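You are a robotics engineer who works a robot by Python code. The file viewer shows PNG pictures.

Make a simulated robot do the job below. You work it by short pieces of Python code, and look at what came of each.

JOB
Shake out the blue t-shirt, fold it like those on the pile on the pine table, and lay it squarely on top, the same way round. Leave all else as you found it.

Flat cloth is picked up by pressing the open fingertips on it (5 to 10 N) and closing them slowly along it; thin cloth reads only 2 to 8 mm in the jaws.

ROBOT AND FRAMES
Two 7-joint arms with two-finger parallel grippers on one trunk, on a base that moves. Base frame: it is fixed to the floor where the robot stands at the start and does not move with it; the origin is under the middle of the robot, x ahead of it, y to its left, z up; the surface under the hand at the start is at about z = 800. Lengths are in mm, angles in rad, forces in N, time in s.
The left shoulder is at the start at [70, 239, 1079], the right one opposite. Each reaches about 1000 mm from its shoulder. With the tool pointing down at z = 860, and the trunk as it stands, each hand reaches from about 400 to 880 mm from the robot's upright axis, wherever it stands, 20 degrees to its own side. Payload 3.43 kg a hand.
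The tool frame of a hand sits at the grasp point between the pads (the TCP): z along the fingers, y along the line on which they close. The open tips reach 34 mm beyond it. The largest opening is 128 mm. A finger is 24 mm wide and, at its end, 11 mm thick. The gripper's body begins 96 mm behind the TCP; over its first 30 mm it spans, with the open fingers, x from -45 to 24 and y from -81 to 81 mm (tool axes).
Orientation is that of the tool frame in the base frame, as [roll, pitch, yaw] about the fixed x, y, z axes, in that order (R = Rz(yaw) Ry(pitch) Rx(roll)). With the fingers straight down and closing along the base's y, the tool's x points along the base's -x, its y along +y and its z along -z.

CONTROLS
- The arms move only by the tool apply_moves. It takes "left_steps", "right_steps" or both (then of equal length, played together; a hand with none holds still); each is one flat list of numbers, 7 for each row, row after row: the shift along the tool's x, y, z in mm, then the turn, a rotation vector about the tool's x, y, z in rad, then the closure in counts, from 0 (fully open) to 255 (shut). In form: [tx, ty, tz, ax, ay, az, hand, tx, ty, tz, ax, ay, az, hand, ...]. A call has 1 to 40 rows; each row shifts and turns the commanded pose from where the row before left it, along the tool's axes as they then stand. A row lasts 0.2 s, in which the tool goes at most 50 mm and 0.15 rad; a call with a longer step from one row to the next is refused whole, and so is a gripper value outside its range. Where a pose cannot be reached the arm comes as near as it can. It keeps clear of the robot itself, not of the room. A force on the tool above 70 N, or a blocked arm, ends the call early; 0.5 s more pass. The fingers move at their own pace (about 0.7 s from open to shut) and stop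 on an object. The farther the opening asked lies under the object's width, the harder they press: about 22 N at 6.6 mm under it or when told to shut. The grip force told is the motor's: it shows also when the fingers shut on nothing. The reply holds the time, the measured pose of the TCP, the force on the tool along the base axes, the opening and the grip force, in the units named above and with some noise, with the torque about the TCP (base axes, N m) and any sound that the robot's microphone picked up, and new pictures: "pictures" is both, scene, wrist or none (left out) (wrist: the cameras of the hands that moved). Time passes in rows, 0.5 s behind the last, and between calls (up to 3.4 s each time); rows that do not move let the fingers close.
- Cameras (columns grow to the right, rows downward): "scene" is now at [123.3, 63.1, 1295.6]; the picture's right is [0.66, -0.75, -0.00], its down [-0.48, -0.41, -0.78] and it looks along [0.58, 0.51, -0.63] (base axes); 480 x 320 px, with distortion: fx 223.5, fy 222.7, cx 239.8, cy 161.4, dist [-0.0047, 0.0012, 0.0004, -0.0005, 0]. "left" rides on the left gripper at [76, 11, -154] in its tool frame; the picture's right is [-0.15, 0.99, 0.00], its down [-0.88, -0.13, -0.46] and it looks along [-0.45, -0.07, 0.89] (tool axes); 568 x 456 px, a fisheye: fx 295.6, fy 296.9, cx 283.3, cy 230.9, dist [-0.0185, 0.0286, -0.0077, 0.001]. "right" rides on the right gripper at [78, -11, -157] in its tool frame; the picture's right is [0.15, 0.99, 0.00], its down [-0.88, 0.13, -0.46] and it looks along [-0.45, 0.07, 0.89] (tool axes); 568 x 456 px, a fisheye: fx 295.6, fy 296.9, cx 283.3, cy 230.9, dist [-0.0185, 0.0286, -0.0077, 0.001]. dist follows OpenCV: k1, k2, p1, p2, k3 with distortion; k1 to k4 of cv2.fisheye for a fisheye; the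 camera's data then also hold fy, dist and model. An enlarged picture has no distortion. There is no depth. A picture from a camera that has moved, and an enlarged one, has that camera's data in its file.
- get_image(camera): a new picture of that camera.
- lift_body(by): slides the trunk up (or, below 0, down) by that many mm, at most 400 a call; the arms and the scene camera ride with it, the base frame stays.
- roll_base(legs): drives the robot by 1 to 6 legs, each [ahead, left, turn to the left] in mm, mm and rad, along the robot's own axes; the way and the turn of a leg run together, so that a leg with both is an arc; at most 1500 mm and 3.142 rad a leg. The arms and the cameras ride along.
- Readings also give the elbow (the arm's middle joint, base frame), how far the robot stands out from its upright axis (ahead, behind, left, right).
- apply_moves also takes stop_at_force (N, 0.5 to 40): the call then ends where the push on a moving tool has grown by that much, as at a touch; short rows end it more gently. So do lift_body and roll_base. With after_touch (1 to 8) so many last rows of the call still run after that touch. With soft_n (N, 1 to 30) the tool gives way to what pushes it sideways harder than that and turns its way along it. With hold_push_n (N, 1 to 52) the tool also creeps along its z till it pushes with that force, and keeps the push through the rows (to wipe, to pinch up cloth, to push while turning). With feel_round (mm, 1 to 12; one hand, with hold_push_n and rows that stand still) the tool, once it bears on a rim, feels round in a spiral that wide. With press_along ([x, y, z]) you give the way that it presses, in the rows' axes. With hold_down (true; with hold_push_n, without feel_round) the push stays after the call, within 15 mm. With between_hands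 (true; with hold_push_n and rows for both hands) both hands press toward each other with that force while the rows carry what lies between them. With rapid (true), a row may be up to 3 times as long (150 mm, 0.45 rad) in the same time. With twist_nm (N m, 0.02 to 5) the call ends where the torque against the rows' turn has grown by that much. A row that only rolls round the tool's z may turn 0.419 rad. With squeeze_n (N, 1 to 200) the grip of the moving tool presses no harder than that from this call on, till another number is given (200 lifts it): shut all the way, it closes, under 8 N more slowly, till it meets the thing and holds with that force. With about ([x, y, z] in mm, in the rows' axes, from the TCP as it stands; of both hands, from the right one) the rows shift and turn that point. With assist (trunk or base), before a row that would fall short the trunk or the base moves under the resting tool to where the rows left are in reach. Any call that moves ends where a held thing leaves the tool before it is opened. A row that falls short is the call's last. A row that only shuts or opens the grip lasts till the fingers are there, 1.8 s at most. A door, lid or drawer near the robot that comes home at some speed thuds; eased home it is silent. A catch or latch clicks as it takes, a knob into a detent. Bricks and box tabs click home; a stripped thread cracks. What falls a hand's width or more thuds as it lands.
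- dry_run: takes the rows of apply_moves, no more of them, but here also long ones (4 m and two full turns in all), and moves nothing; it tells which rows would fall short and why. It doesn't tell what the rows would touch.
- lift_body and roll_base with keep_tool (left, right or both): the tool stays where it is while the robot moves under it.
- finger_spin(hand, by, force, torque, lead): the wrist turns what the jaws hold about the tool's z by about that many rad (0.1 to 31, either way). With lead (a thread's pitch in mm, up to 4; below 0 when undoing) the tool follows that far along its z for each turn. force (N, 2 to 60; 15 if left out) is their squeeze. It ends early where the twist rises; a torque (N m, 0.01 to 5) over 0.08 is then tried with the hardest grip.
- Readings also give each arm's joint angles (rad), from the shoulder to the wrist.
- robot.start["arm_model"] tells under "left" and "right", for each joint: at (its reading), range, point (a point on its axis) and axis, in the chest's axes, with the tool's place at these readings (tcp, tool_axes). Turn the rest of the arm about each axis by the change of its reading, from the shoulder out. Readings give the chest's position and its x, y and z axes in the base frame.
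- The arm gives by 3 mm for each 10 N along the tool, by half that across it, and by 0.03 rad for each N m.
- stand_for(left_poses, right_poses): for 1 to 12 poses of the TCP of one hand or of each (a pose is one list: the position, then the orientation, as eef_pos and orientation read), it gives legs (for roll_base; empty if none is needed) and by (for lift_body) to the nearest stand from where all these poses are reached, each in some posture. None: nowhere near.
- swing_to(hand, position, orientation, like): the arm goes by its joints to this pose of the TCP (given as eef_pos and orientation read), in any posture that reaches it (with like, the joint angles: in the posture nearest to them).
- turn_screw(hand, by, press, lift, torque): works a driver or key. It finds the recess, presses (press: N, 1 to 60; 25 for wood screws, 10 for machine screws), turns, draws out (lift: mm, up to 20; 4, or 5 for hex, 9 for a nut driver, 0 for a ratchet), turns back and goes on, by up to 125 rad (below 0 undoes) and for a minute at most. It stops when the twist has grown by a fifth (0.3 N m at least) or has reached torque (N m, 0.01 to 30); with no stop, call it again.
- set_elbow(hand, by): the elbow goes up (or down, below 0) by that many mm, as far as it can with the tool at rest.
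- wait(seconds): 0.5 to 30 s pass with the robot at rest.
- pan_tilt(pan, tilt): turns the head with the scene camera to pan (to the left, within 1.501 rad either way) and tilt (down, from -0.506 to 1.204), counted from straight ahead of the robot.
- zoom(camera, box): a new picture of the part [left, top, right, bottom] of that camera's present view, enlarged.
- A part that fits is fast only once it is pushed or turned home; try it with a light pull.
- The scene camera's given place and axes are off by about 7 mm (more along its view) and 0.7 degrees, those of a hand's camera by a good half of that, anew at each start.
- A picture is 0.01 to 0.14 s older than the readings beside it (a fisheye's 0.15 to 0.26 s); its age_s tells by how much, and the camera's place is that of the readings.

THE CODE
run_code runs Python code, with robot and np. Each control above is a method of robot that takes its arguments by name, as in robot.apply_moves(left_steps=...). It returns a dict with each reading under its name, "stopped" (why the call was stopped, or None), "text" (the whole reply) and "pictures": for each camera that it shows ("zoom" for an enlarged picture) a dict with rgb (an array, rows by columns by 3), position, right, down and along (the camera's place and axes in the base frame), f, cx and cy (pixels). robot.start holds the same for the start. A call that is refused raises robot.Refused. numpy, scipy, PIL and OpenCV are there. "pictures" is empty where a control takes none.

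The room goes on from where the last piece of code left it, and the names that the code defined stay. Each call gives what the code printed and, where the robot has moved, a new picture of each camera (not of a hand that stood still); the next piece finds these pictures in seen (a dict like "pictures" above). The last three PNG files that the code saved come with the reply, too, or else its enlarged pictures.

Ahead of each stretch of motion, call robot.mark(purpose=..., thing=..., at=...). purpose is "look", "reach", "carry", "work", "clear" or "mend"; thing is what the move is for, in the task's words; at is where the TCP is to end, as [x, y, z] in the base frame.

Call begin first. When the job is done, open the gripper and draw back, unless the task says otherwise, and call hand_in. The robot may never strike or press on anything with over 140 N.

Request:
begin()

```text
The code runs in /workdir/runs/start0.
clock: 0.0
left_eef_pos: [372.2, 441.3, 1018.8]
left_orientation: [-3.14, -0.002, -3.14]
left_ft_force: [0.0, 0.0, 0.0]
left_wrist_torque: [0.0, 0.0, 0.0]
left_grip_width: 128.0
left_grasp_force: 0.0
left_joint angles: [2.662, 1.405, -2.187, 2.239, 1.988, -1.834, 0.838]
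left_elbow: [131.0, 658.0, 1156.0]
right_eef_pos: [359.5, 42.7, 1069.9]
right_orientation: [-3.14, -0.002, 3.142]
right_ft_force: [0.0, 0.0, 0.0]
right_wrist_torque: [0.0, 0.0, 0.0]
right_grip_width: 128.0
right_grasp_force: 0.1
right_joint angles: [1.923, 0.145, -1.232, 2.047, 2.063, -1.735, 2.004]
right_elbow: [468.0, -271.0, 1237.0]
trunk travel left (down, up): [-559.0, 381.0]
robot x, y, heading: [1.4, -0.7, 0.001]
stands out: [560.0, 300.0, 740.0, 350.0]
chest position: [3.2, 2.1, 1078.9]
chest axes: [[1.0, 0.0, -0.003], [0.0, 1.0, -0.002], [0.003, 0.002, 1.0]]
head pan, tilt: [0.717, 0.679]
at 0 s; pictures: scene, right, left
```

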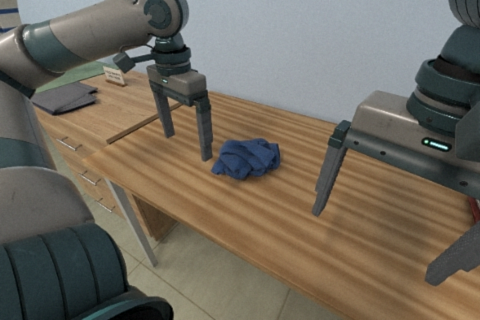

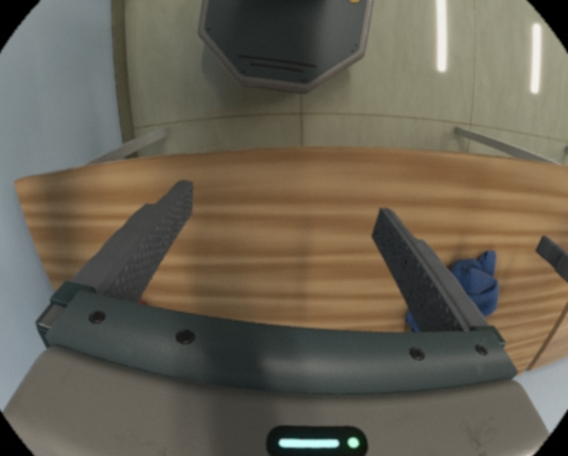

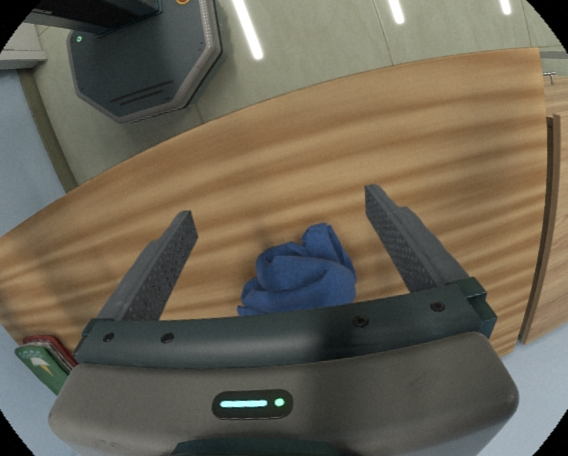

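```python
print(robot.start.keys())
for k,v in robot.start['pictures'].items():
    print(k,{a:(b if a!='rgb' else b.shape) for a,b in v.items()})
print(robot.start['arm_model'])
z=robot.zoom(camera='scene',box=[10,50,150,143])
print({a:(b if a!='rgb' else b.shape) for a,b in z['pictures']['zoom'].items()})
z2=robot.zoom(camera='scene',box=[190,120,310,200])
```

```text
dict_keys(['stopped', 'text', 'clock', 'left_eef_pos', 'left_orientation', 'left_ft_force', 'left_wrist_torque', 'left_grip_width', 'left_grasp_force', 'left_joint angles', 'left_elbow', 'right_eef_pos', 'right_orientation', 'right_ft_force', 'right_wrist_torque', 'right_grip_width', 'right_grasp_force', 'right_joint angles', 'right_elbow', 'trunk travel left (down, up)', 'robot x, y, heading', 'stands out', 'chest position', 'chest axes', 'head pan, tilt', 'pictures', 'arm_model'])
scene {'position': array([ 123.3,   63.1, 1295.6]), 'right': array([ 6.569e-01, -7.540e-01, -5.000e-04]), 'down': array([-0.4757, -0.414 , -0.7761]), 'along': array([ 0.585 ,  0.51  , -0.6306]), 'f': 223.5, 'cx': 239.8, 'cy': 161.4, 'fy': 222.7, 'dist': array([-0.0047,  0.0012,  0.0004, -0.0005,  0.    ]), 'model': 'radial', 'age_s': 0.025, 'rgb': (320, 480, 3)}
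right {'position': array([ 282.1,   31.6, 1226.7]), 'right': array([-0.1466,  0.9892, -0.0018]), 'down': array([0.8809, 0.1315, 0.4548]), 'along': array([ 0.4501,  0.0651, -0.8906]), 'f': 295.6, 'cx': 283.3, 'cy': 230.9, 'fy': 296.9, 'dist': array([-0.0185,  0.0286, -0.0077,  0.001 ]), 'model': 'fisheye', 'age_s': 0.229, 'rgb': (456, 568, 3)}
left {'position': array([ 296.2,  452.6, 1172.9]), 'right': array([ 0.1445,  0.9895, -0.0023]), 'down': array([ 0.8816, -0.1277,  0.4544]), 'along': array([ 0.4494, -0.0678, -0.8908]), 'f': 295.6, 'cx': 283.3, 'cy': 230.9, 'fy': 296.9, 'dist': array([-0.0185,  0.0286, -0.0077,  0.001 ]), 'model': 'fisheye', 'age_s': 0.22, 'rgb': (456, 568, 3)}
{'left': {'at': [2.6625, 1.40586, -2.1869, 2.23891, 1.98758, -1.83469, 0.83723], 'range': [[-1.15192, 2.96706], [-0.40143, 2.56563], [-2.56563, 2.56563], [0.03491, 2.51327], [-2.86234, 2.86234], [-2.00713, 2.00713], [-3.00197, 3.00197]], 'point': [[66.8, 161.2, 0.9], [66.8, 237.3, 1.0], [76.5, 364.0, 20.0], [127.8, 655.4, 79.1], [217.2, 600.7, 120.2], [365.2, 436.6, 180.1], [365.4, 436.8, 125.1]], 'axis': [[0.0, -1.0, -0.002], [-0.8887, -0.0009, 0.4584], [-0.0753, -0.9861, -0.1479], [0.464, 0.0966, -0.8805], [-0.6463, 0.7168, -0.2619], [-0.7418, -0.6706, -0.0048], [-0.0042, -0.0024, 1.0]], 'slides': [False, False, False, False, False, False, False], 'tcp': [366.2, 437.2, -55.9], 'tool_axes': [[-1.0, -0.0015, -0.0042], [-0.0015, 1.0, 0.0024], [0.0042, 0.0024, -1.0]]}, 'right': {'at': [1.92353, 0.14469, -1.23185, 2.04692, 2.06333, -1.73416, 2.00416], 'range': [[-1.15192, 2.96706], [-0.40143, 2.56563], [-2.56563, 2.56563], [0.03491, 2.51327], [-2.86234, 2.86234], [-2.00713, 2.00713], [-3.00197, 3.00197]], 'point': [[66.8, -165.4, 0.2], [66.8, -241.6, 0.1], [186.0, -260.2, 44.3], [464.6, -273.2, 159.4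], [447.0, -167.0, 192.3], [352.0, 37.9, 229.6], [352.3, 38.0, 174.6]], 'axis': [[0.0, -1.0, -0.002], [0.3482, 0.0019, -0.9374], [0.9276, -0.1448, 0.3443], [-0.3733, -0.3308, 0.8667], [-0.4149, 0.8952, 0.1629], [0.9077, 0.4197, 0.0056], [0.005, 0.0026, -1.0]], 'slides': [False, False, False, False, False, False, False], 'tcp': [353.2, 38.5, -6.4], 'tool_axes': [[-1.0, 0.0002, -0.005], [0.0002, 1.0, 0.0026], [0.005, 0.0026, -1.0]]}}
{'position': array([ 123.3,   63.1, 1295.6]), 'right': array([ 6.569e-01, -7.540e-01, -5.000e-04]), 'down': array([-0.4757, -0.414 , -0.7761]), 'along': array([ 0.585 ,  0.51  , -0.6306]), 'f': 762.5, 'cx': 786.1, 'cy': 382.9, 'age_s': 0.025, 'rgb': (320, 480, 3)}
at 0 s; pictures: 002_zoom.png, 003_zoom.png
```

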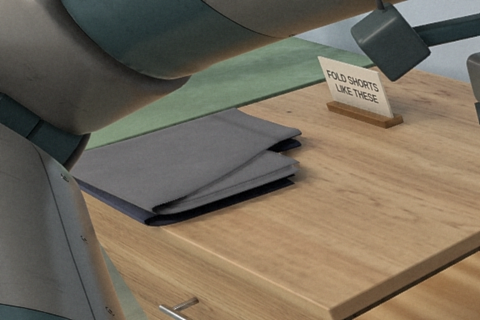

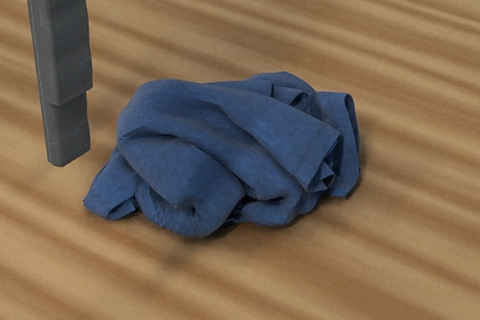

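```python
from PIL import Image
import cv2
def save(p,name,scale=1):
    im=Image.fromarray(p['rgb'] if isinstance(p,dict) else p)
    if scale!=1: im=im.resize((int(im.width*scale),int(im.height*scale)),Image.LANCZOS)
    im.save(name)
robot.mark(purpose='look',thing='pile on the pine table',at=[372,441,1019])
P={}
r=robot.pan_tilt(pan=1.5,tilt=0.35); P['l']=r['pictures']['scene']; save(P['l'],'a.png',2)
r=robot.pan_tilt(pan=-0.3,tilt=0.45); P['c']=r['pictures']['scene']; save(P['c'],'b.png',2)
r=robot.pan_tilt(pan=-1.5,tilt=0.4); P['r']=r['pictures']['scene']; save(P['r'],'c.png',2)
print(r['text'])
```

```text
clock: 5.5
left_eef_pos: [372.6, 441.7, 1018.6]
left_orientation: [-3.14, -0.003, -3.14]
left_ft_force: [-0.2, 0.1, 0.0]
left_wrist_torque: [-0.03, -0.04, 0.01]
left_grip_width: 128.0
left_grasp_force: 0.1
left_joint angles: [2.662, 1.407, -2.187, 2.236, 1.988, -1.834, 0.834]
left_elbow: [131.0, 658.0, 1156.0]
right_eef_pos: [359.2, 42.5, 1070.1]
right_orientation: [-3.14, -0.002, 3.142]
right_ft_force: [-0.1, -0.2, -0.2]
right_wrist_torque: [0.03, -0.01, -0.01]
right_grip_width: 128.0
right_grasp_force: 0.0
right_joint angles: [1.923, 0.145, -1.232, 2.047, 2.065, -1.735, 2.004]
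right_elbow: [468.0, -271.0, 1238.0]
trunk travel left (down, up): [-559.0, 381.0]
robot x, y, heading: [1.4, -0.7, 0.001]
stands out: [560.0, 300.0, 740.0, 350.0]
chest position: [3.2, 2.1, 1078.9]
chest axes: [[1.0, 0.0, -0.0029], [0.0, 1.0, -0.0019], [0.0029, 0.0019, 1.0]]
head pan, tilt: [-1.501, 0.4]
at 6 s; pictures: scene, a.png, b.png, c.png
```

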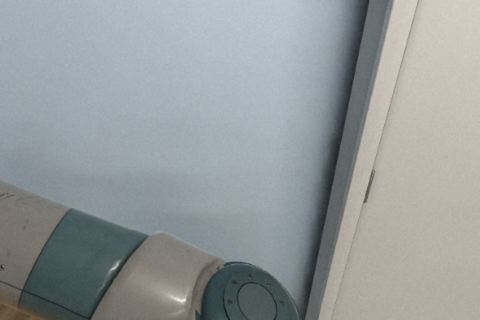

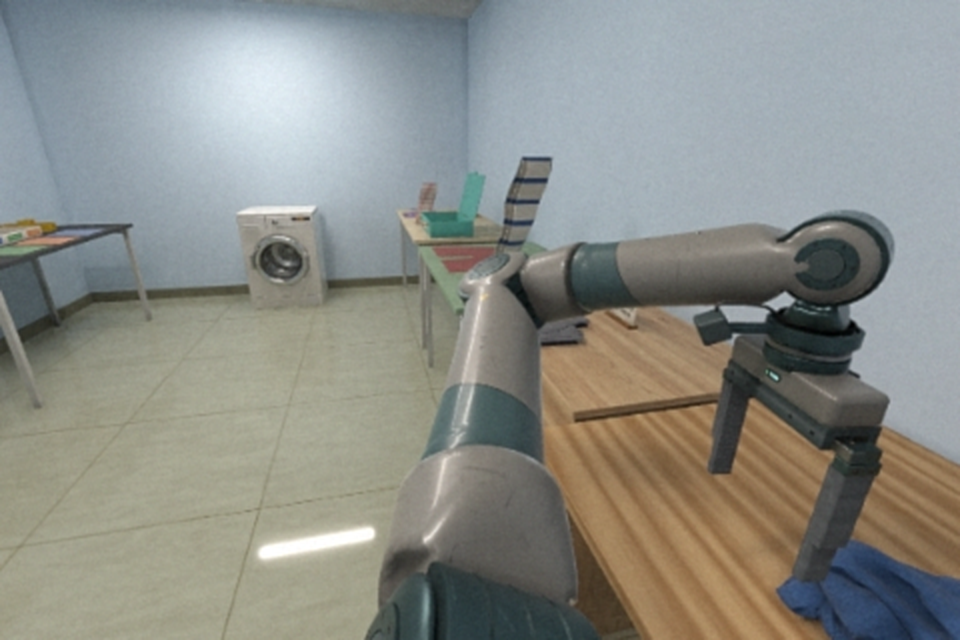

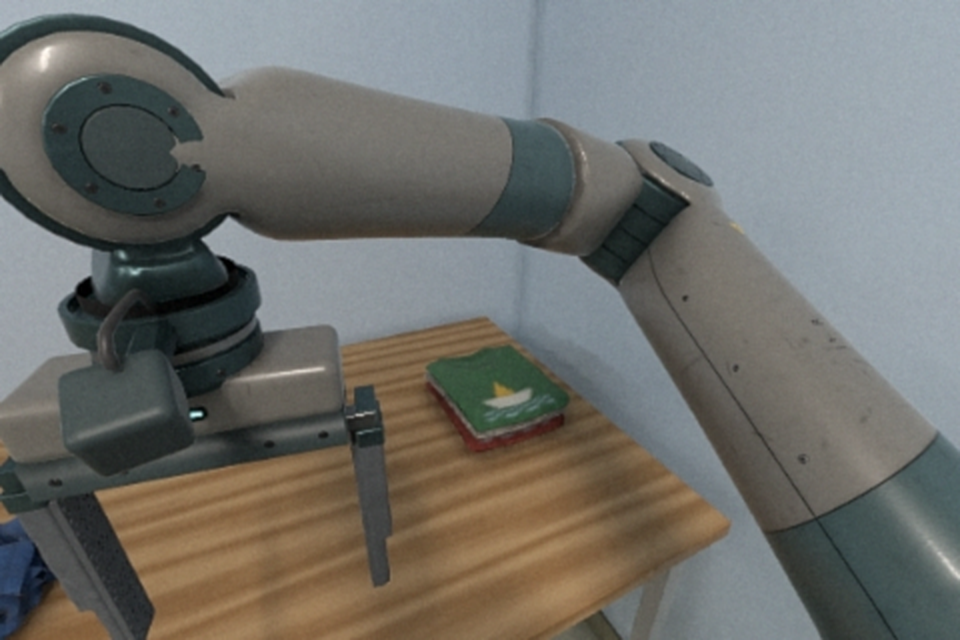

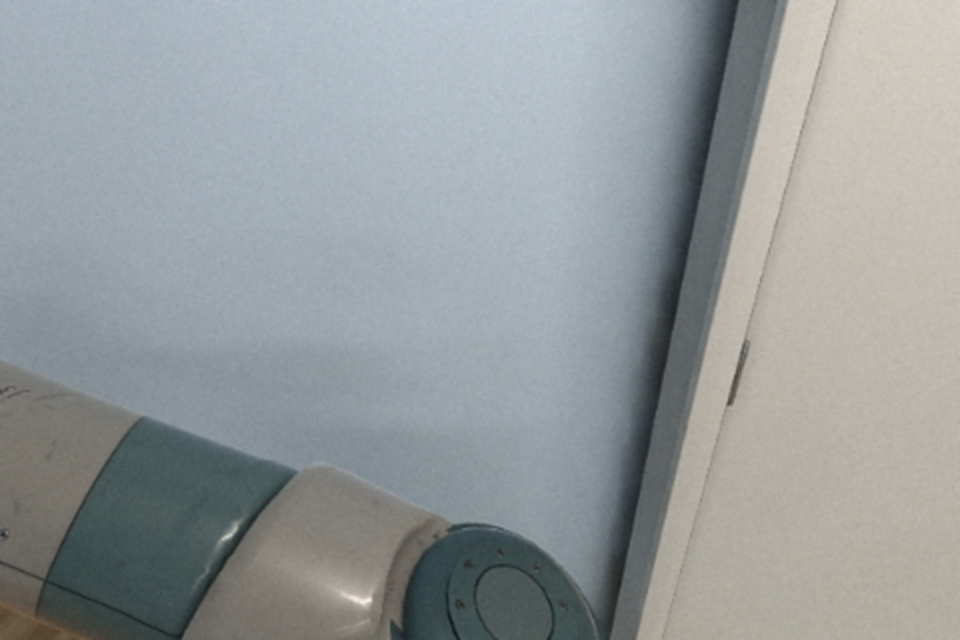

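```python
r=robot.pan_tilt(pan=-0.35,tilt=0.55); P['c']=r['pictures']['scene']; save(P['c'],'b.png',2)
print({a:(b if a!='rgb' else b.shape) for a,b in P['c'].items()})
```

```text
{'position': array([ 144.7,  -30.8, 1307.9]), 'right': array([-0.3453, -0.9385,  0.0029]), 'down': array([-0.4933,  0.1789, -0.8512]), 'along': array([ 0.7984, -0.2953, -0.5248]), 'f': 223.5, 'cx': 239.8, 'cy': 161.4, 'fy': 222.7, 'dist': array([-0.0047,  0.0012,  0.0004, -0.0005,  0.    ]), 'model': 'radial', 'age_s': 0.043, 'rgb': (320, 480, 3)}
at 7 s; pictures: scene, b.png
```

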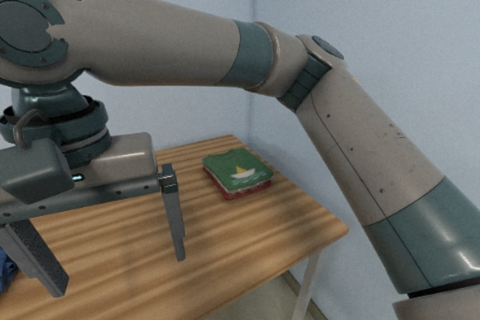

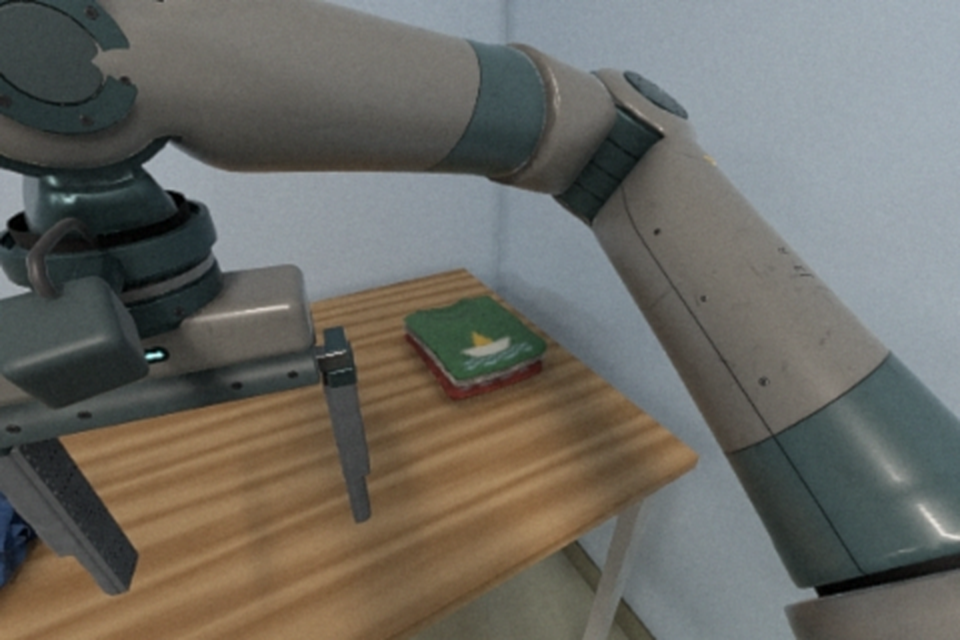

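```python
z=robot.zoom(camera='scene',box=[192,142,282,202]); P['pilez']=z['pictures']['zoom']; save(P['pilez'],'a.png',2)
def ray(p,u,v):
    f=p['f']; fy=p.get('fy',f)
    x=(u-p['cx'])/f; y=(v-p['cy'])/fy
    if p.get('model')=='fisheye':
        K=np.array([[f,0,p['cx']],[0,fy,p['cy']],[0,0,1.]])
        td=np.hypot(x,y); th=td; k=p['dist']
        for _ in range(20):
            g=th*(1+k[0]*th**2+k[1]*th**4+k[2]*th**6+k[3]*th**8)-td
            dg=1+3*k[0]*th**2+5*k[1]*th**4+7*k[2]*th**6+9*k[3]*th**8
            th-=g/dg
        s=np.sin(th)/td if td>1e-9 else 1
        d=np.array([x*s,y*s,np.cos(th)])
    elif p.get('model')=='radial':
        K=np.array([[f,0,p['cx']],[0,fy,p['cy']],[0,0,1.]])
        q=cv2.undistortPoints(np.array([[[u,v]]],float),K,np.array(p['dist'],float))[0,0]
        d=np.array([q[0],q[1],1.])
    else: d=np.array([x,y,1.])
    d=d[0]*p['right']+d[1]*p['down']+d[2]*p['along']
    return np.array(p['position'],float),d/np.linalg.norm(d)
def onz(p,u,v,z=800):
    o,d=ray(p,u,v); return o+d*(z-o[2])/d[2]
def proj(p,X):
    X=np.asarray(X,float); D=X-p['position']
    x=D@p['right']; y=D@p['down']; z=D@p['along']
    f=p['f']; fy=p.get('fy',f)
    if p.get('model')=='fisheye':
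        r=np.hypot(x,y); th=np.arctan2(r,z); k=p['dist']
        td=th*(1+k[0]*th**2+k[1]*th**4+k[2]*th**6+k[3]*th**8)
        s=td/np.maximum(r,1e-9); s=np.where(th>1.5,1e3,s)
        return np.stack([p['cx']+f*x*s,p['cy']+fy*y*s],-1)
    z=np.where(z<=1,1e-3,z)
    a=x/z;b=y/z
    if p.get('model')=='radial':
        k1,k2,p1,p2,k3=p['dist']; r2=a*a+b*b; g=1+k1*r2+k2*r2*r2+k3*r2**3
        a,b=a*g+2*p1*a*b+p2*(r2+2*a*a), b*g+p1*(r2+2*b*b)+2*p2*a*b
    return np.stack([p['cx']+f*a,p['cy']+fy*b],-1)
def tri(obs):
    A=np.zeros((3,3));b=np.zeros(3)
    for p,u,v in obs:
        o,d=ray(p,u,v); M=np.eye(3)-np.outer(d,d); A+=M; b+=M@o
    X=np.linalg.solve(A,b)
    return X,[np.round(proj(p,X)-[u,v],1) for p,u,v in obs]
def ortho(p,x0,x1,y0,y1,z=800,s=1.0,grid=100):
    # top view: up=+x, left=+y ; s px per mm
    H=int((x1-x0)*s);W=int((y1-y0)*s)
    xs=x1-(np.arange(H)+.5)/s; ys=y1-(np.arange(W)+.5)/s
    X,Y=np.meshgrid(xs,ys,indexing='ij')
    uv=proj(p,np.stack([X,Y,np.full_like(X,z)],-1)).astype(np.float32)
    im=cv2.remap(p['rgb'],uv[...,0],uv[...,1],cv2.INTER_CUBIC)
    im=np.ascontiguousarray(im)
    if grid:
        ov=im.copy()
        for x in range(int(np.ceil(x0/grid))*grid,int(x1)+1,grid):
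            r=int((x1-x)*s); cv2.line(ov,(0,r),(W,r),(255,255,255),1)
        for y in range(int(np.ceil(y0/grid))*grid,int(y1)+1,grid):
            c=int((y1-y)*s); cv2.line(ov,(c,0),(c,H),(255,255,255),1)
        im=cv2.addWeighted(im,.75,ov,.25,0)
        for x in range(int(np.ceil(x0/grid))*grid,int(x1)+1,grid):
            r=int((x1-x)*s); cv2.putText(im,str(x),(2,r-2),cv2.FONT_HERSHEY_SIMPLEX,.4,(255,255,0),1)
        for y in range(int(np.ceil(y0/grid))*grid,int(y1)+1,grid):
            c=int((y1-y)*s); cv2.putText(im,str(y),(c+2,12),cv2.FONT_HERSHEY_SIMPLEX,.4,(255,255,0),1)
    return im
S=robot.start['pictures']
save(np.vstack([ortho(P['c'],100,1300,-700,1100,s=.5),ortho(S['scene'],100,1300,-700,1100,s=.5)]),'b.png')
save(np.vstack([ortho(S['right'],100,1300,-700,1100,s=.5),ortho(S['left'],100,1300,-700,1100,s=.5)]),'c.png')
```

```text
at 7 s; pictures: a.png, b.png, c.png
```

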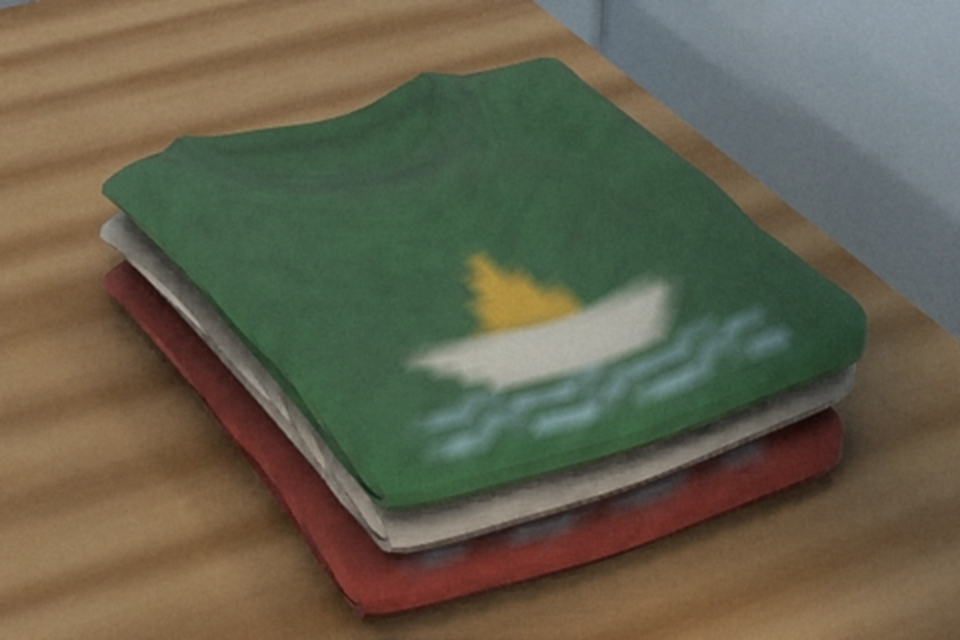

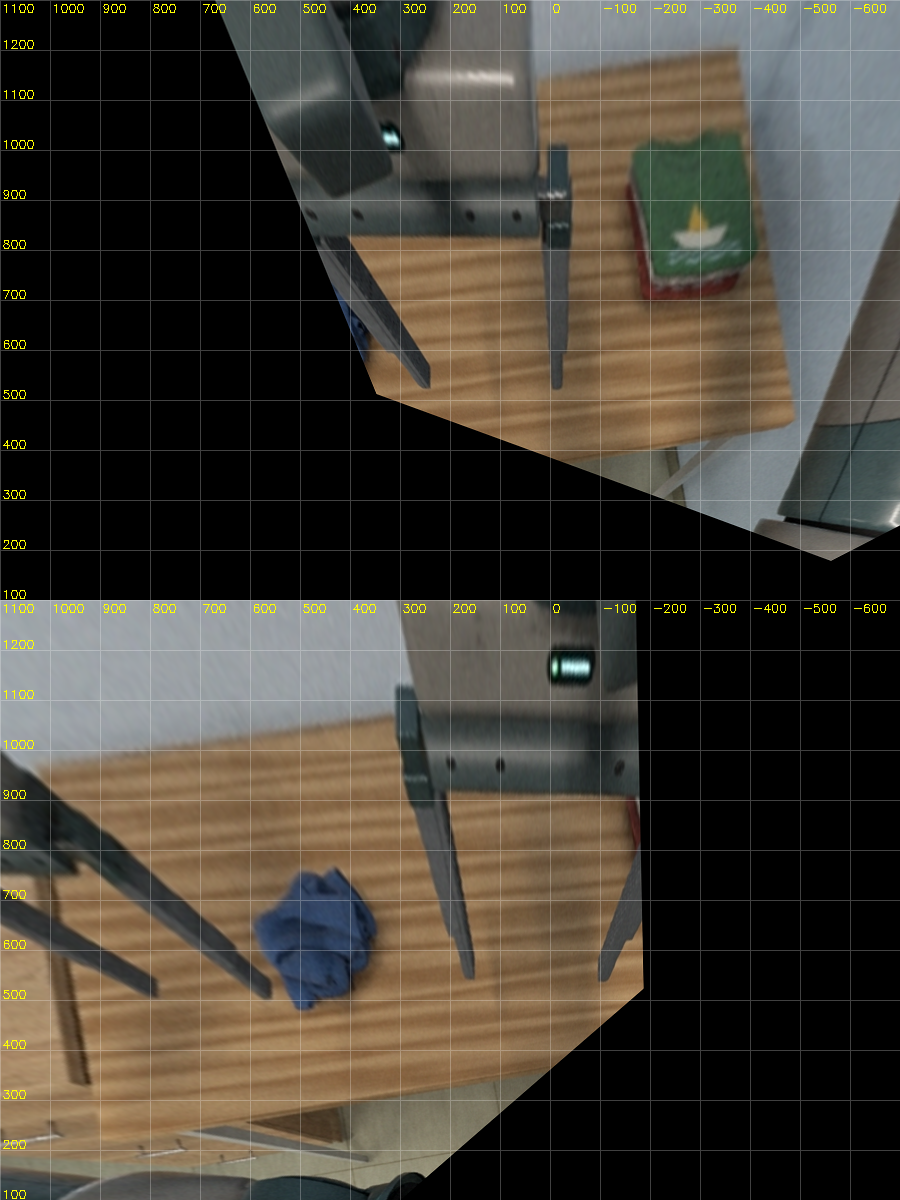

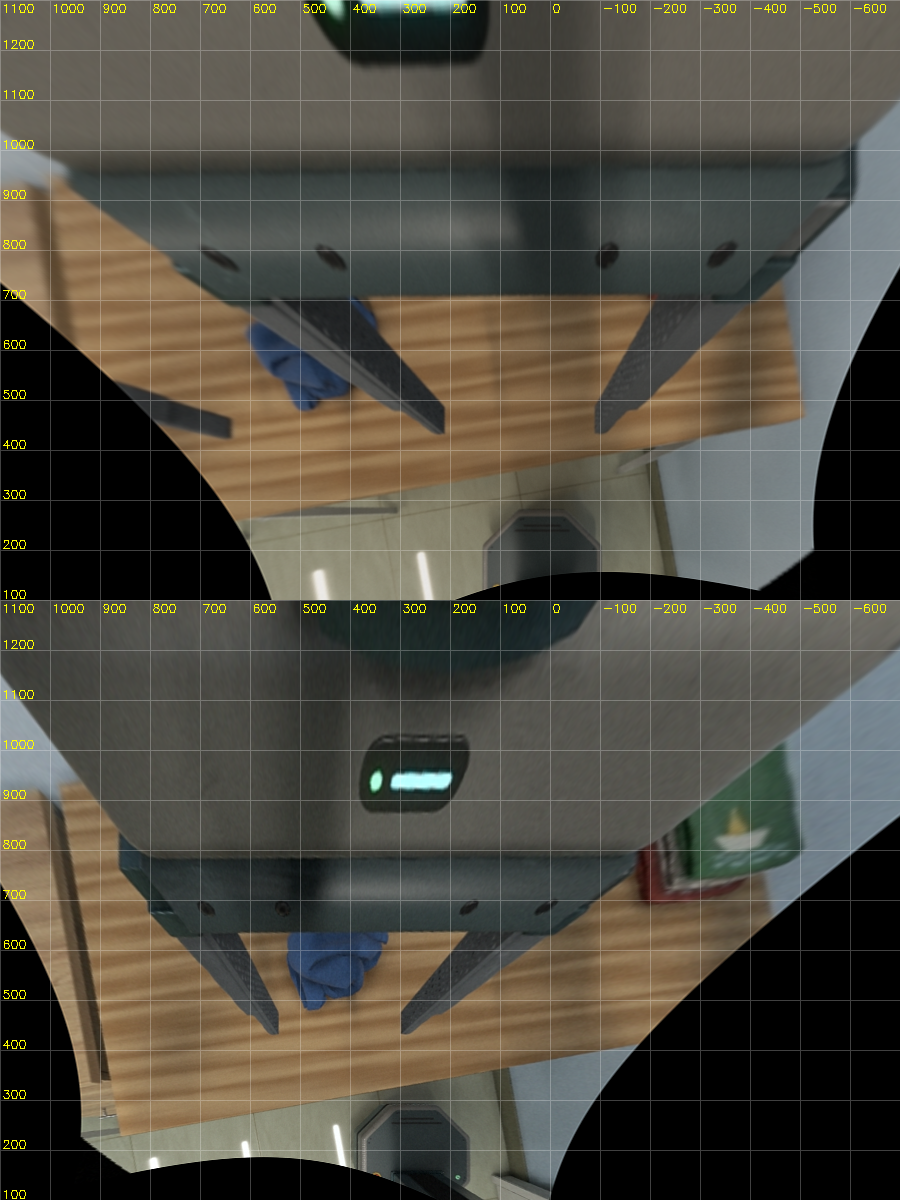

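```python
zl=robot.zoom(camera='left',box=[5,320,105,400]); P['pile_l']=zl['pictures']['zoom']; save(P['pile_l'],'a.png',1.5)
robot.mark(purpose='look',thing='blue t-shirt',at=[372,441,1019])
r=robot.pan_tilt(pan=0.65,tilt=0.68); P['s0']=r['pictures']['scene']
c=proj(P['s0'],[600,450,825]); print(c)
z=robot.zoom(camera='scene',box=[int(c[0]-45),int(c[1]-30),int(c[0]+45),int(c[1]+30)]); P['s0z']=z['pictures']['zoom']; save(P['s0z'],'b.png',2)
z=robot.zoom(camera='left',box=[225,210,375,330]); P['l0z']=z['pictures']['zoom']; save(P['l0z'],'c.png',1.7)
```

```text
[232.52646179 154.60608994]
at 9 s; pictures: scene, a.png, b.png, c.png
```

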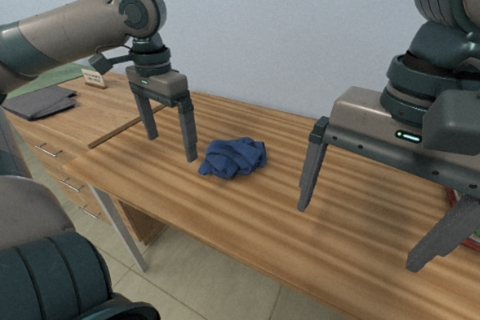

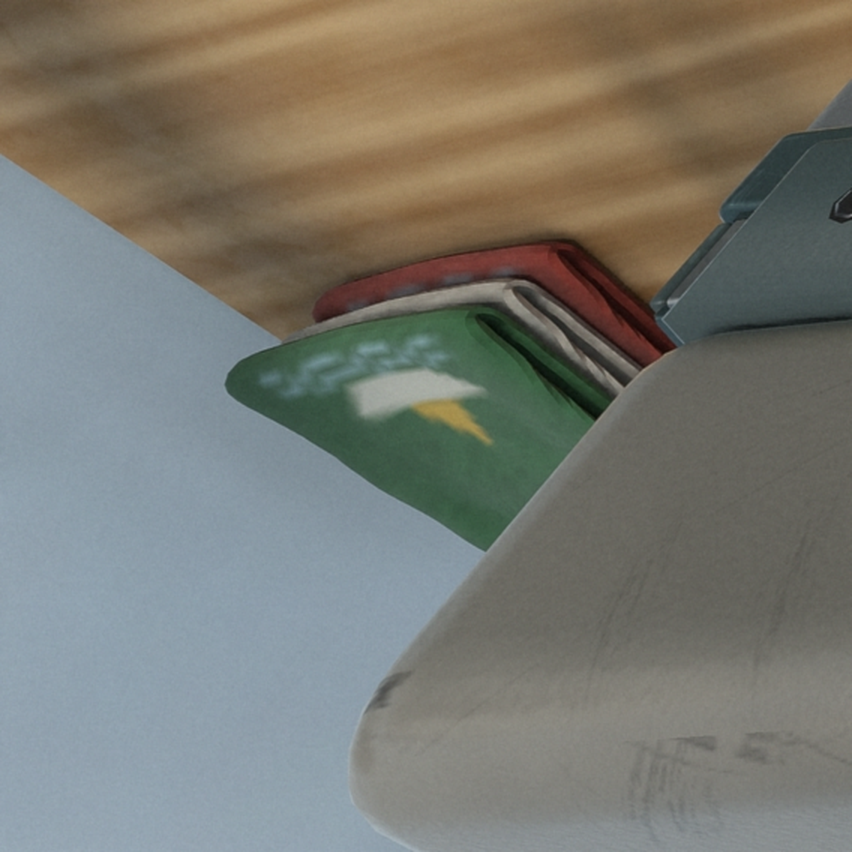

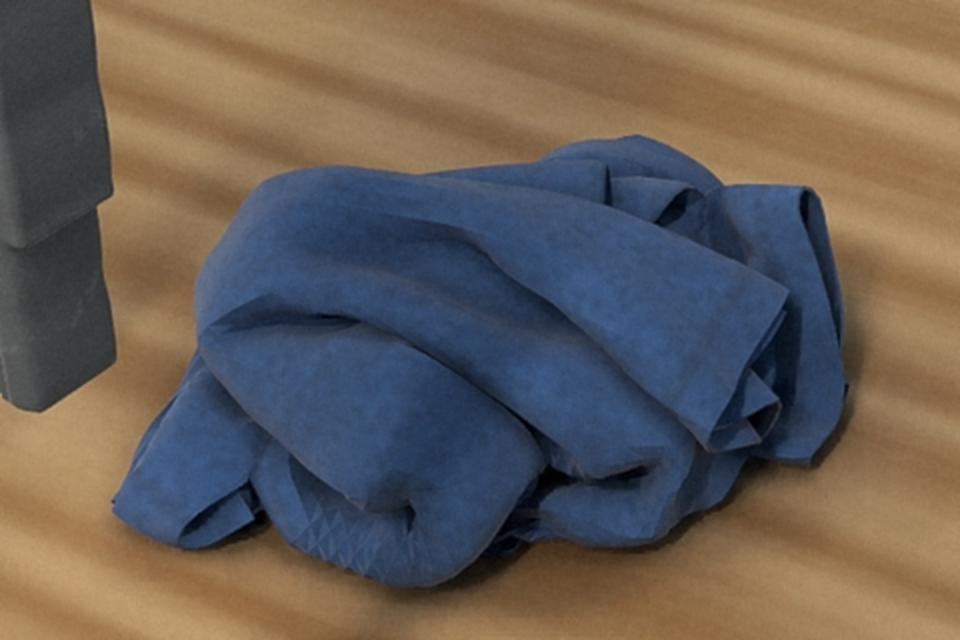

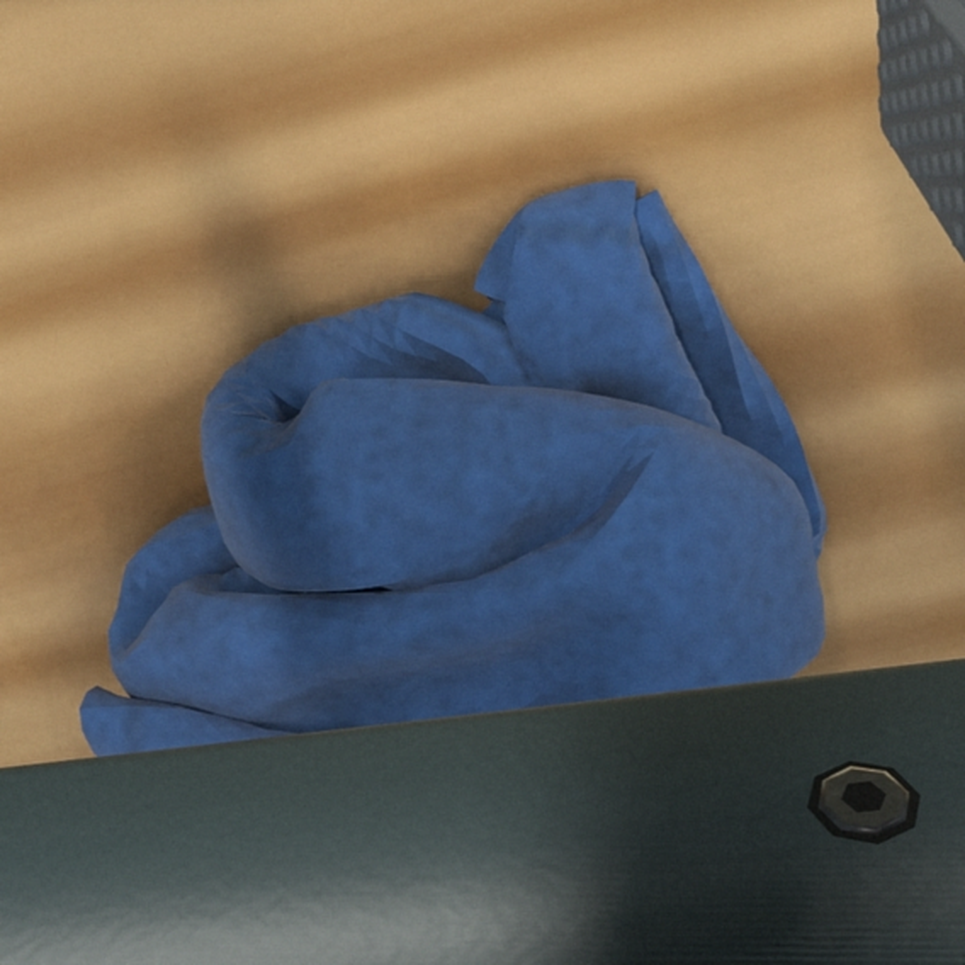

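```python
for u,v in [(15,181),(150,155),(300,147),(450,151),(560,166)]: print('R',onz(S['right'],u,v).round())
for u,v in [(539,47),(400,66),(283,95),(150,148),(0,237)]: print('L',onz(S['left'],u,v).round())
for u,v in [(697/2,462/2),(465/2,268/2),(320/2,302/2),(420/2,630/2)]: print('C',onz(P['c'],u,v).round())
# pile corners
pz=P['pilez']; pl=P['pile_l']
print(pl['rgb'].shape,pz['rgb'].shape)
print('green near-left',tri([(pz,385/2,497/2),(pl,470/1.5,312/1.5)]))
print('green near-right',tri([(pz,866/2,325/2),(pl,226/1.5,380/1.5)]))
print('sail tip',tri([(pz,478/2,252/2),(pl,492/1.5,444/1.5)]))
print('boat left',tri([(pz,407/2,360/2),(pl,486/1.5,391/1.5)]))
print('red near-left',tri([(pz,362/2,610/2),(pl,560/1.5,243/1.5)]))
print('shirt flap',tri([(P['s0z'],112/2,505/2),(P['l0z'],636/1.7,182/1.7)]))
print('shirt dimple',tri([(P['s0z'],412/2,515/2),(P['l0z'],290/1.7,410/1.7)]))
```

```text
R [ 465. -503.  800.]
R [ 397. -163.  800.]
R [359.  67. 800.]
R [315. 309. 800.]
R [266. 604. 800.]
L [227. 861. 800.]
L [275. 604. 800.]
L [301. 451. 800.]
L [334. 263. 800.]
L [ 412. -177.  800.]
C [ 451. -479.  800.]
C [1197. -377.  800.]
C [1132.    2.  800.]
C [375. -52. 800.]
(568, 568, 3) (320, 480, 3)
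green near-left (array([ 694.42958217, -194.26068301,  847.85493194]), [array([0.7, 3.4]), array([-0.7,  2.9])])
green near-right (array([ 729.66864725, -377.26706887,  847.76138415]), [array([0.2, 1. ]), array([-0.2,  1. ])])
sail tip (array([ 816.49366479, -267.97524766,  846.90809343]), [array([0.7, 3.3]), array([-0.9,  3.1])])
boat left (array([ 754.74214432, -221.06820142,  853.23079943]), [array([0.5, 2.4]), array([-0.5,  2.1])])
red near-left (array([ 696.76872316, -186.18579387,  802.91010059]), [array([0.6, 3.3]), array([-0.5,  2.5])])
shirt flap (array([468.18322324, 485.49684068, 823.23479433]), [array([ 2.3, -2.1]), array([ 0.5, -5.1])])
shirt dimple (array([508.92777732, 402.93619429, 834.55491401]), [array([ 1.3, -1.5]), array([ 0.2, -3.1])])
at 9 s; pictures: none, as the robot has not moved
```

```python
from scipy.spatial.transform import Rotation as Rot, Slerp
A=0.173
RT=Rot.from_euler('z',A).as_matrix()   # table frame -> base frame
def T2B(p): return RT@np.asarray(p,float)
def B2T(p): return RT.T@np.asarray(p,float)
def camT(p):
    q=dict(p)
    for k in ('position','right','down','along'): q[k]=RT.T@np.asarray(p[k],float)
    return q
ST={}
def upd(r,show=True):
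    for k,v in r.items():
        if k not in ('pictures','text'): ST[k]=v
    if show:
        print('t',r.get('clock'),'stopped',r.get('stopped'))
        for h in ('left','right'):
            if h+'_eef_pos' in r:
                R=RT.T@Rot.from_euler('xyz',r[h+'_orientation']).as_matrix()
                print(h,'T',B2T(r[h+'_eef_pos']).round(1),'z',R[:,2].round(2),'y',R[:,1].round(2),'F',B2T(r[h+'_ft_force']).round(1),'w',r[h+'_grip_width'],'g',r[h+'_grasp_force'],'elb',B2T(r[h+'_elbow']).round())
        if 'robot x, y, heading' in r:
            b=r['robot x, y, heading']; print('base T',B2T([b[0],b[1],0])[:2].round(),round(b[2]-A,3),'chest z',r['chest position'][2],'out',r['stands out'])
        known=('clock','left_','right_','trunk travel','robot x','stands out','chest ','head pan')
        for l in r['text'].split('\n'):
            if not l.startswith(known): print('  >',l)
    return r
robot.mark(purpose='reach',thing='blue t-shirt',at=T2B([392,721,1019]).tolist())
r=upd(robot.roll_base(legs=[[-5,282,0.172]]))
r=upd(robot.pan_tilt(pan=0.12,tilt=0.8),False); P['s1']=camT(r['pictures']['scene'])
c=proj(P['s1'],[658,342,825]); print(c)
z=robot.zoom(camera='scene',box=[int(c[0]-54),int(c[1]-36),int(c[0]+54),int(c[1]+36)]); P['s1z']=camT(z['pictures']['zoom']); save(P['s1z'],'b.png',2)
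```

```text
t 11.8 stopped None
left T [ 393.2  719.6 1018.7] z [-0. -0. -1.] y [ 0.  1. -0.] F [ 0.2 -0.1  0.4] w 128.0 g 0.0 elb [ 154.  937. 1156.]
right T [ 379.1  320.9 1070.2] z [-0. -0. -1.] y [ 0.  1. -0.] F [ 0.2 -0.8  0.5] w 128.0 g 0.0 elb [ 488.    7. 1238.]
base T [ 18. 278.] 0.002 chest z 1078.9 out [560.0, 300.0, 740.0, 350.0]
[242.73734312 148.21976998]
at 13 s; pictures: scene, right, left, b.png
```

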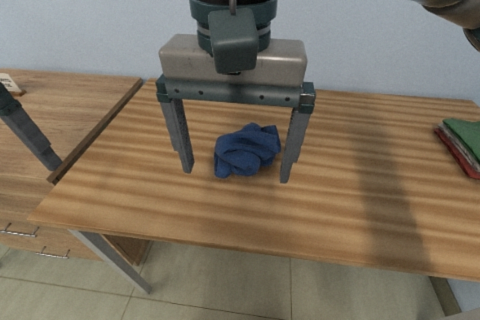

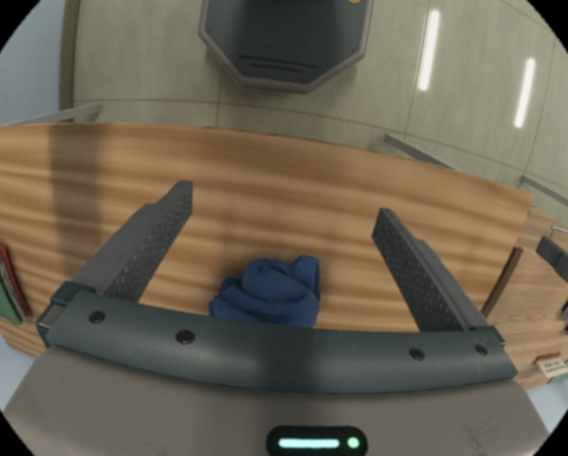

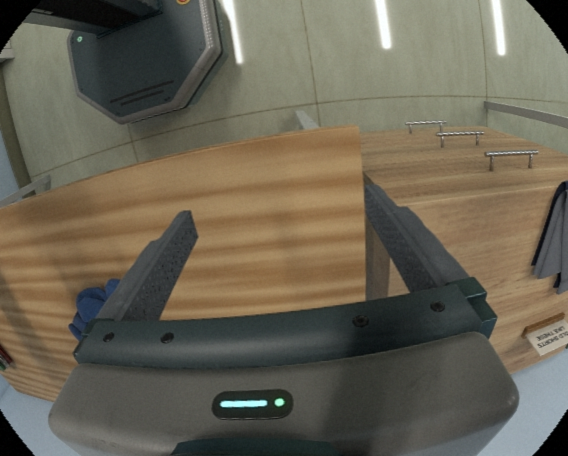

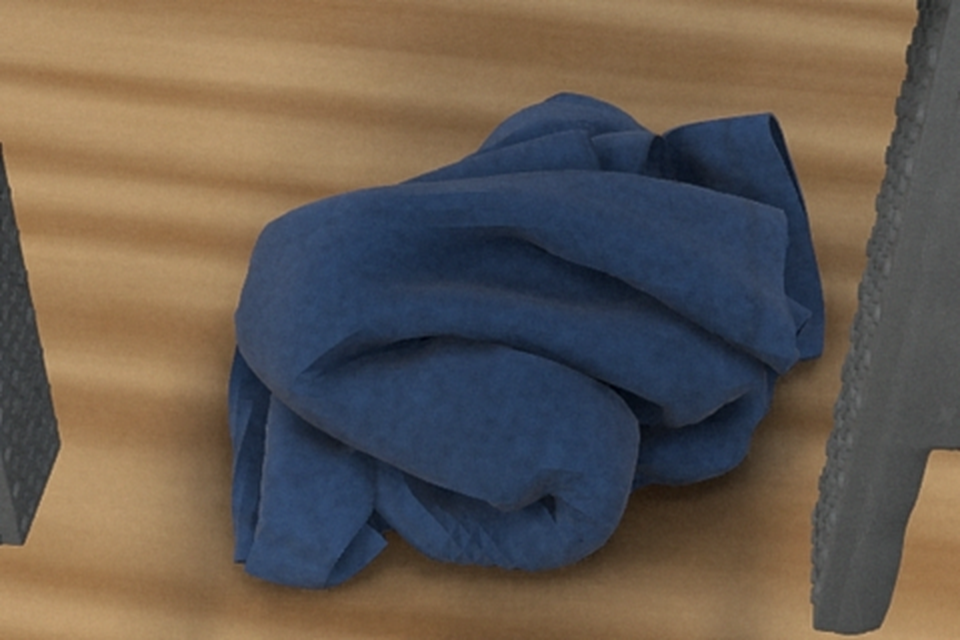

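```python
s0z=camT(P['s0z']); s1z=P['s1z']; l0z=camT(P['l0z'])
print('top far corner',tri([(s0z,788/2,290/2),(s1z,784/2,210/2)]))
print('top near corner',tri([(s0z,708/2,445/2),(s1z,785/2,372/2),(l0z,97/1.7,687/1.7)]))
print('back sleeve far',tri([(s0z,808/2,187/2),(s1z,770/2,114/2)]))
print('back sleeve near',tri([(s0z,808/2,463/2),(s1z,821/2,355/2)]))
print('flap',tri([(s0z,112/2,510/2),(s1z,244/2,572/2),(l0z,636/1.7,182/1.7)]))
print('flap2',tri([(s0z,255/2,520/2),(s1z,386/2,543/2),(l0z,475/1.7,290/1.7)]))
AM=robot.start['arm_model']
def fk(h,q,full=False):
    m=AM[h]; R=np.eye(3); t=np.zeros(3); pts=[]; axs=[]
    for i in range(7):
        a=np.array(m['axis'][i]); a=a/np.linalg.norm(a); p=np.array(m['point'][i])
        pts.append(R@p+t); axs.append(R@a)
        Ri=Rot.from_rotvec(a*(q[i]-m['at'][i])).as_matrix()
        t=R@(p-Ri@p)+t; R=R@Ri
    tcp=R@np.array(m['tcp'])+t; Rt=R@np.array(m['tool_axes']).T
    return (tcp,Rt,np.array(pts),np.array(axs)) if full else (tcp,Rt)
def chestT():
    return B2T(ST['chest position']), RT.T@np.array(ST['chest axes']).T
c,Rc=chestT()
for h in ('left','right'):
    p,R,pts,_=fk(h,ST[h+'_joint angles'],True); print(h,(c+Rc@p).round(),(c+pts@Rc.T).round())
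z=robot.zoom(camera='right',box=[195,235,335,345]); P['r1z']=camT(z['pictures']['zoom']); save(P['r1z'],'a.png',1.7)
z=robot.zoom(camera='left',box=[55,265,135,345]); P['l1z']=camT(z['pictures']['zoom']); save(P['l1z'],'b.png',1.4)
z=robot.zoom(camera='right',box=[0,235,90,335]); P['r1pile']=camT(z['pictures']['zoom']); save(P['r1pile'],'c.png',1.4)
```

```text
top far corner (array([690.25162069, 244.42120811, 857.84984819]), [array([-0.1,  0.1]), array([ 0. , -0.2])])
top near corner (array([625.69425848, 241.72962463, 844.36079732]), [array([-0.6,  0.7]), array([ 0.7, -0.8]), array([ 0.6, -0.2])])
back sleeve far (array([719.6191074 , 251.45036353, 875.90680369]), [array([-0.2,  0.6]), array([ 0.1, -0.7])])
back sleeve near (array([670.51620183, 225.93094418, 810.30301691]), [array([ 0.2, -0.5]), array([-0.1,  0.4])])
flap (array([545.92582311, 400.69525524, 818.28373084]), [array([ 0.3, -1.2]), array([ 6.6, -2.9]), array([  7.5, -10.4])])
flap2 (array([560.23053713, 358.90960822, 820.52068201]), [array([-0.1, -1.7]), array([ 5.7, -2. ]), array([ 6.1, -8.4])])
left [ 391.  717. 1021.] [[  90.  443. 1079.]
 [  91.  519. 1079.]
 [ 101.  645. 1098.]
 [ 153.  937. 1157.]
 [ 243.  882. 1197.]
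 [ 390.  717. 1257.]
 [ 390.  718. 1202.]]
right [ 376.  319. 1071.] [[  89.  116. 1079.]
 [  89.   40. 1079.]
 [ 208.   21. 1123.]
 [ 487.    7. 1237.]
 [ 470.  114. 1270.]
 [ 376.  319. 1307.]
 [ 376.  319. 1252.]]
at 13 s; pictures: a.png, b.png, c.png
```

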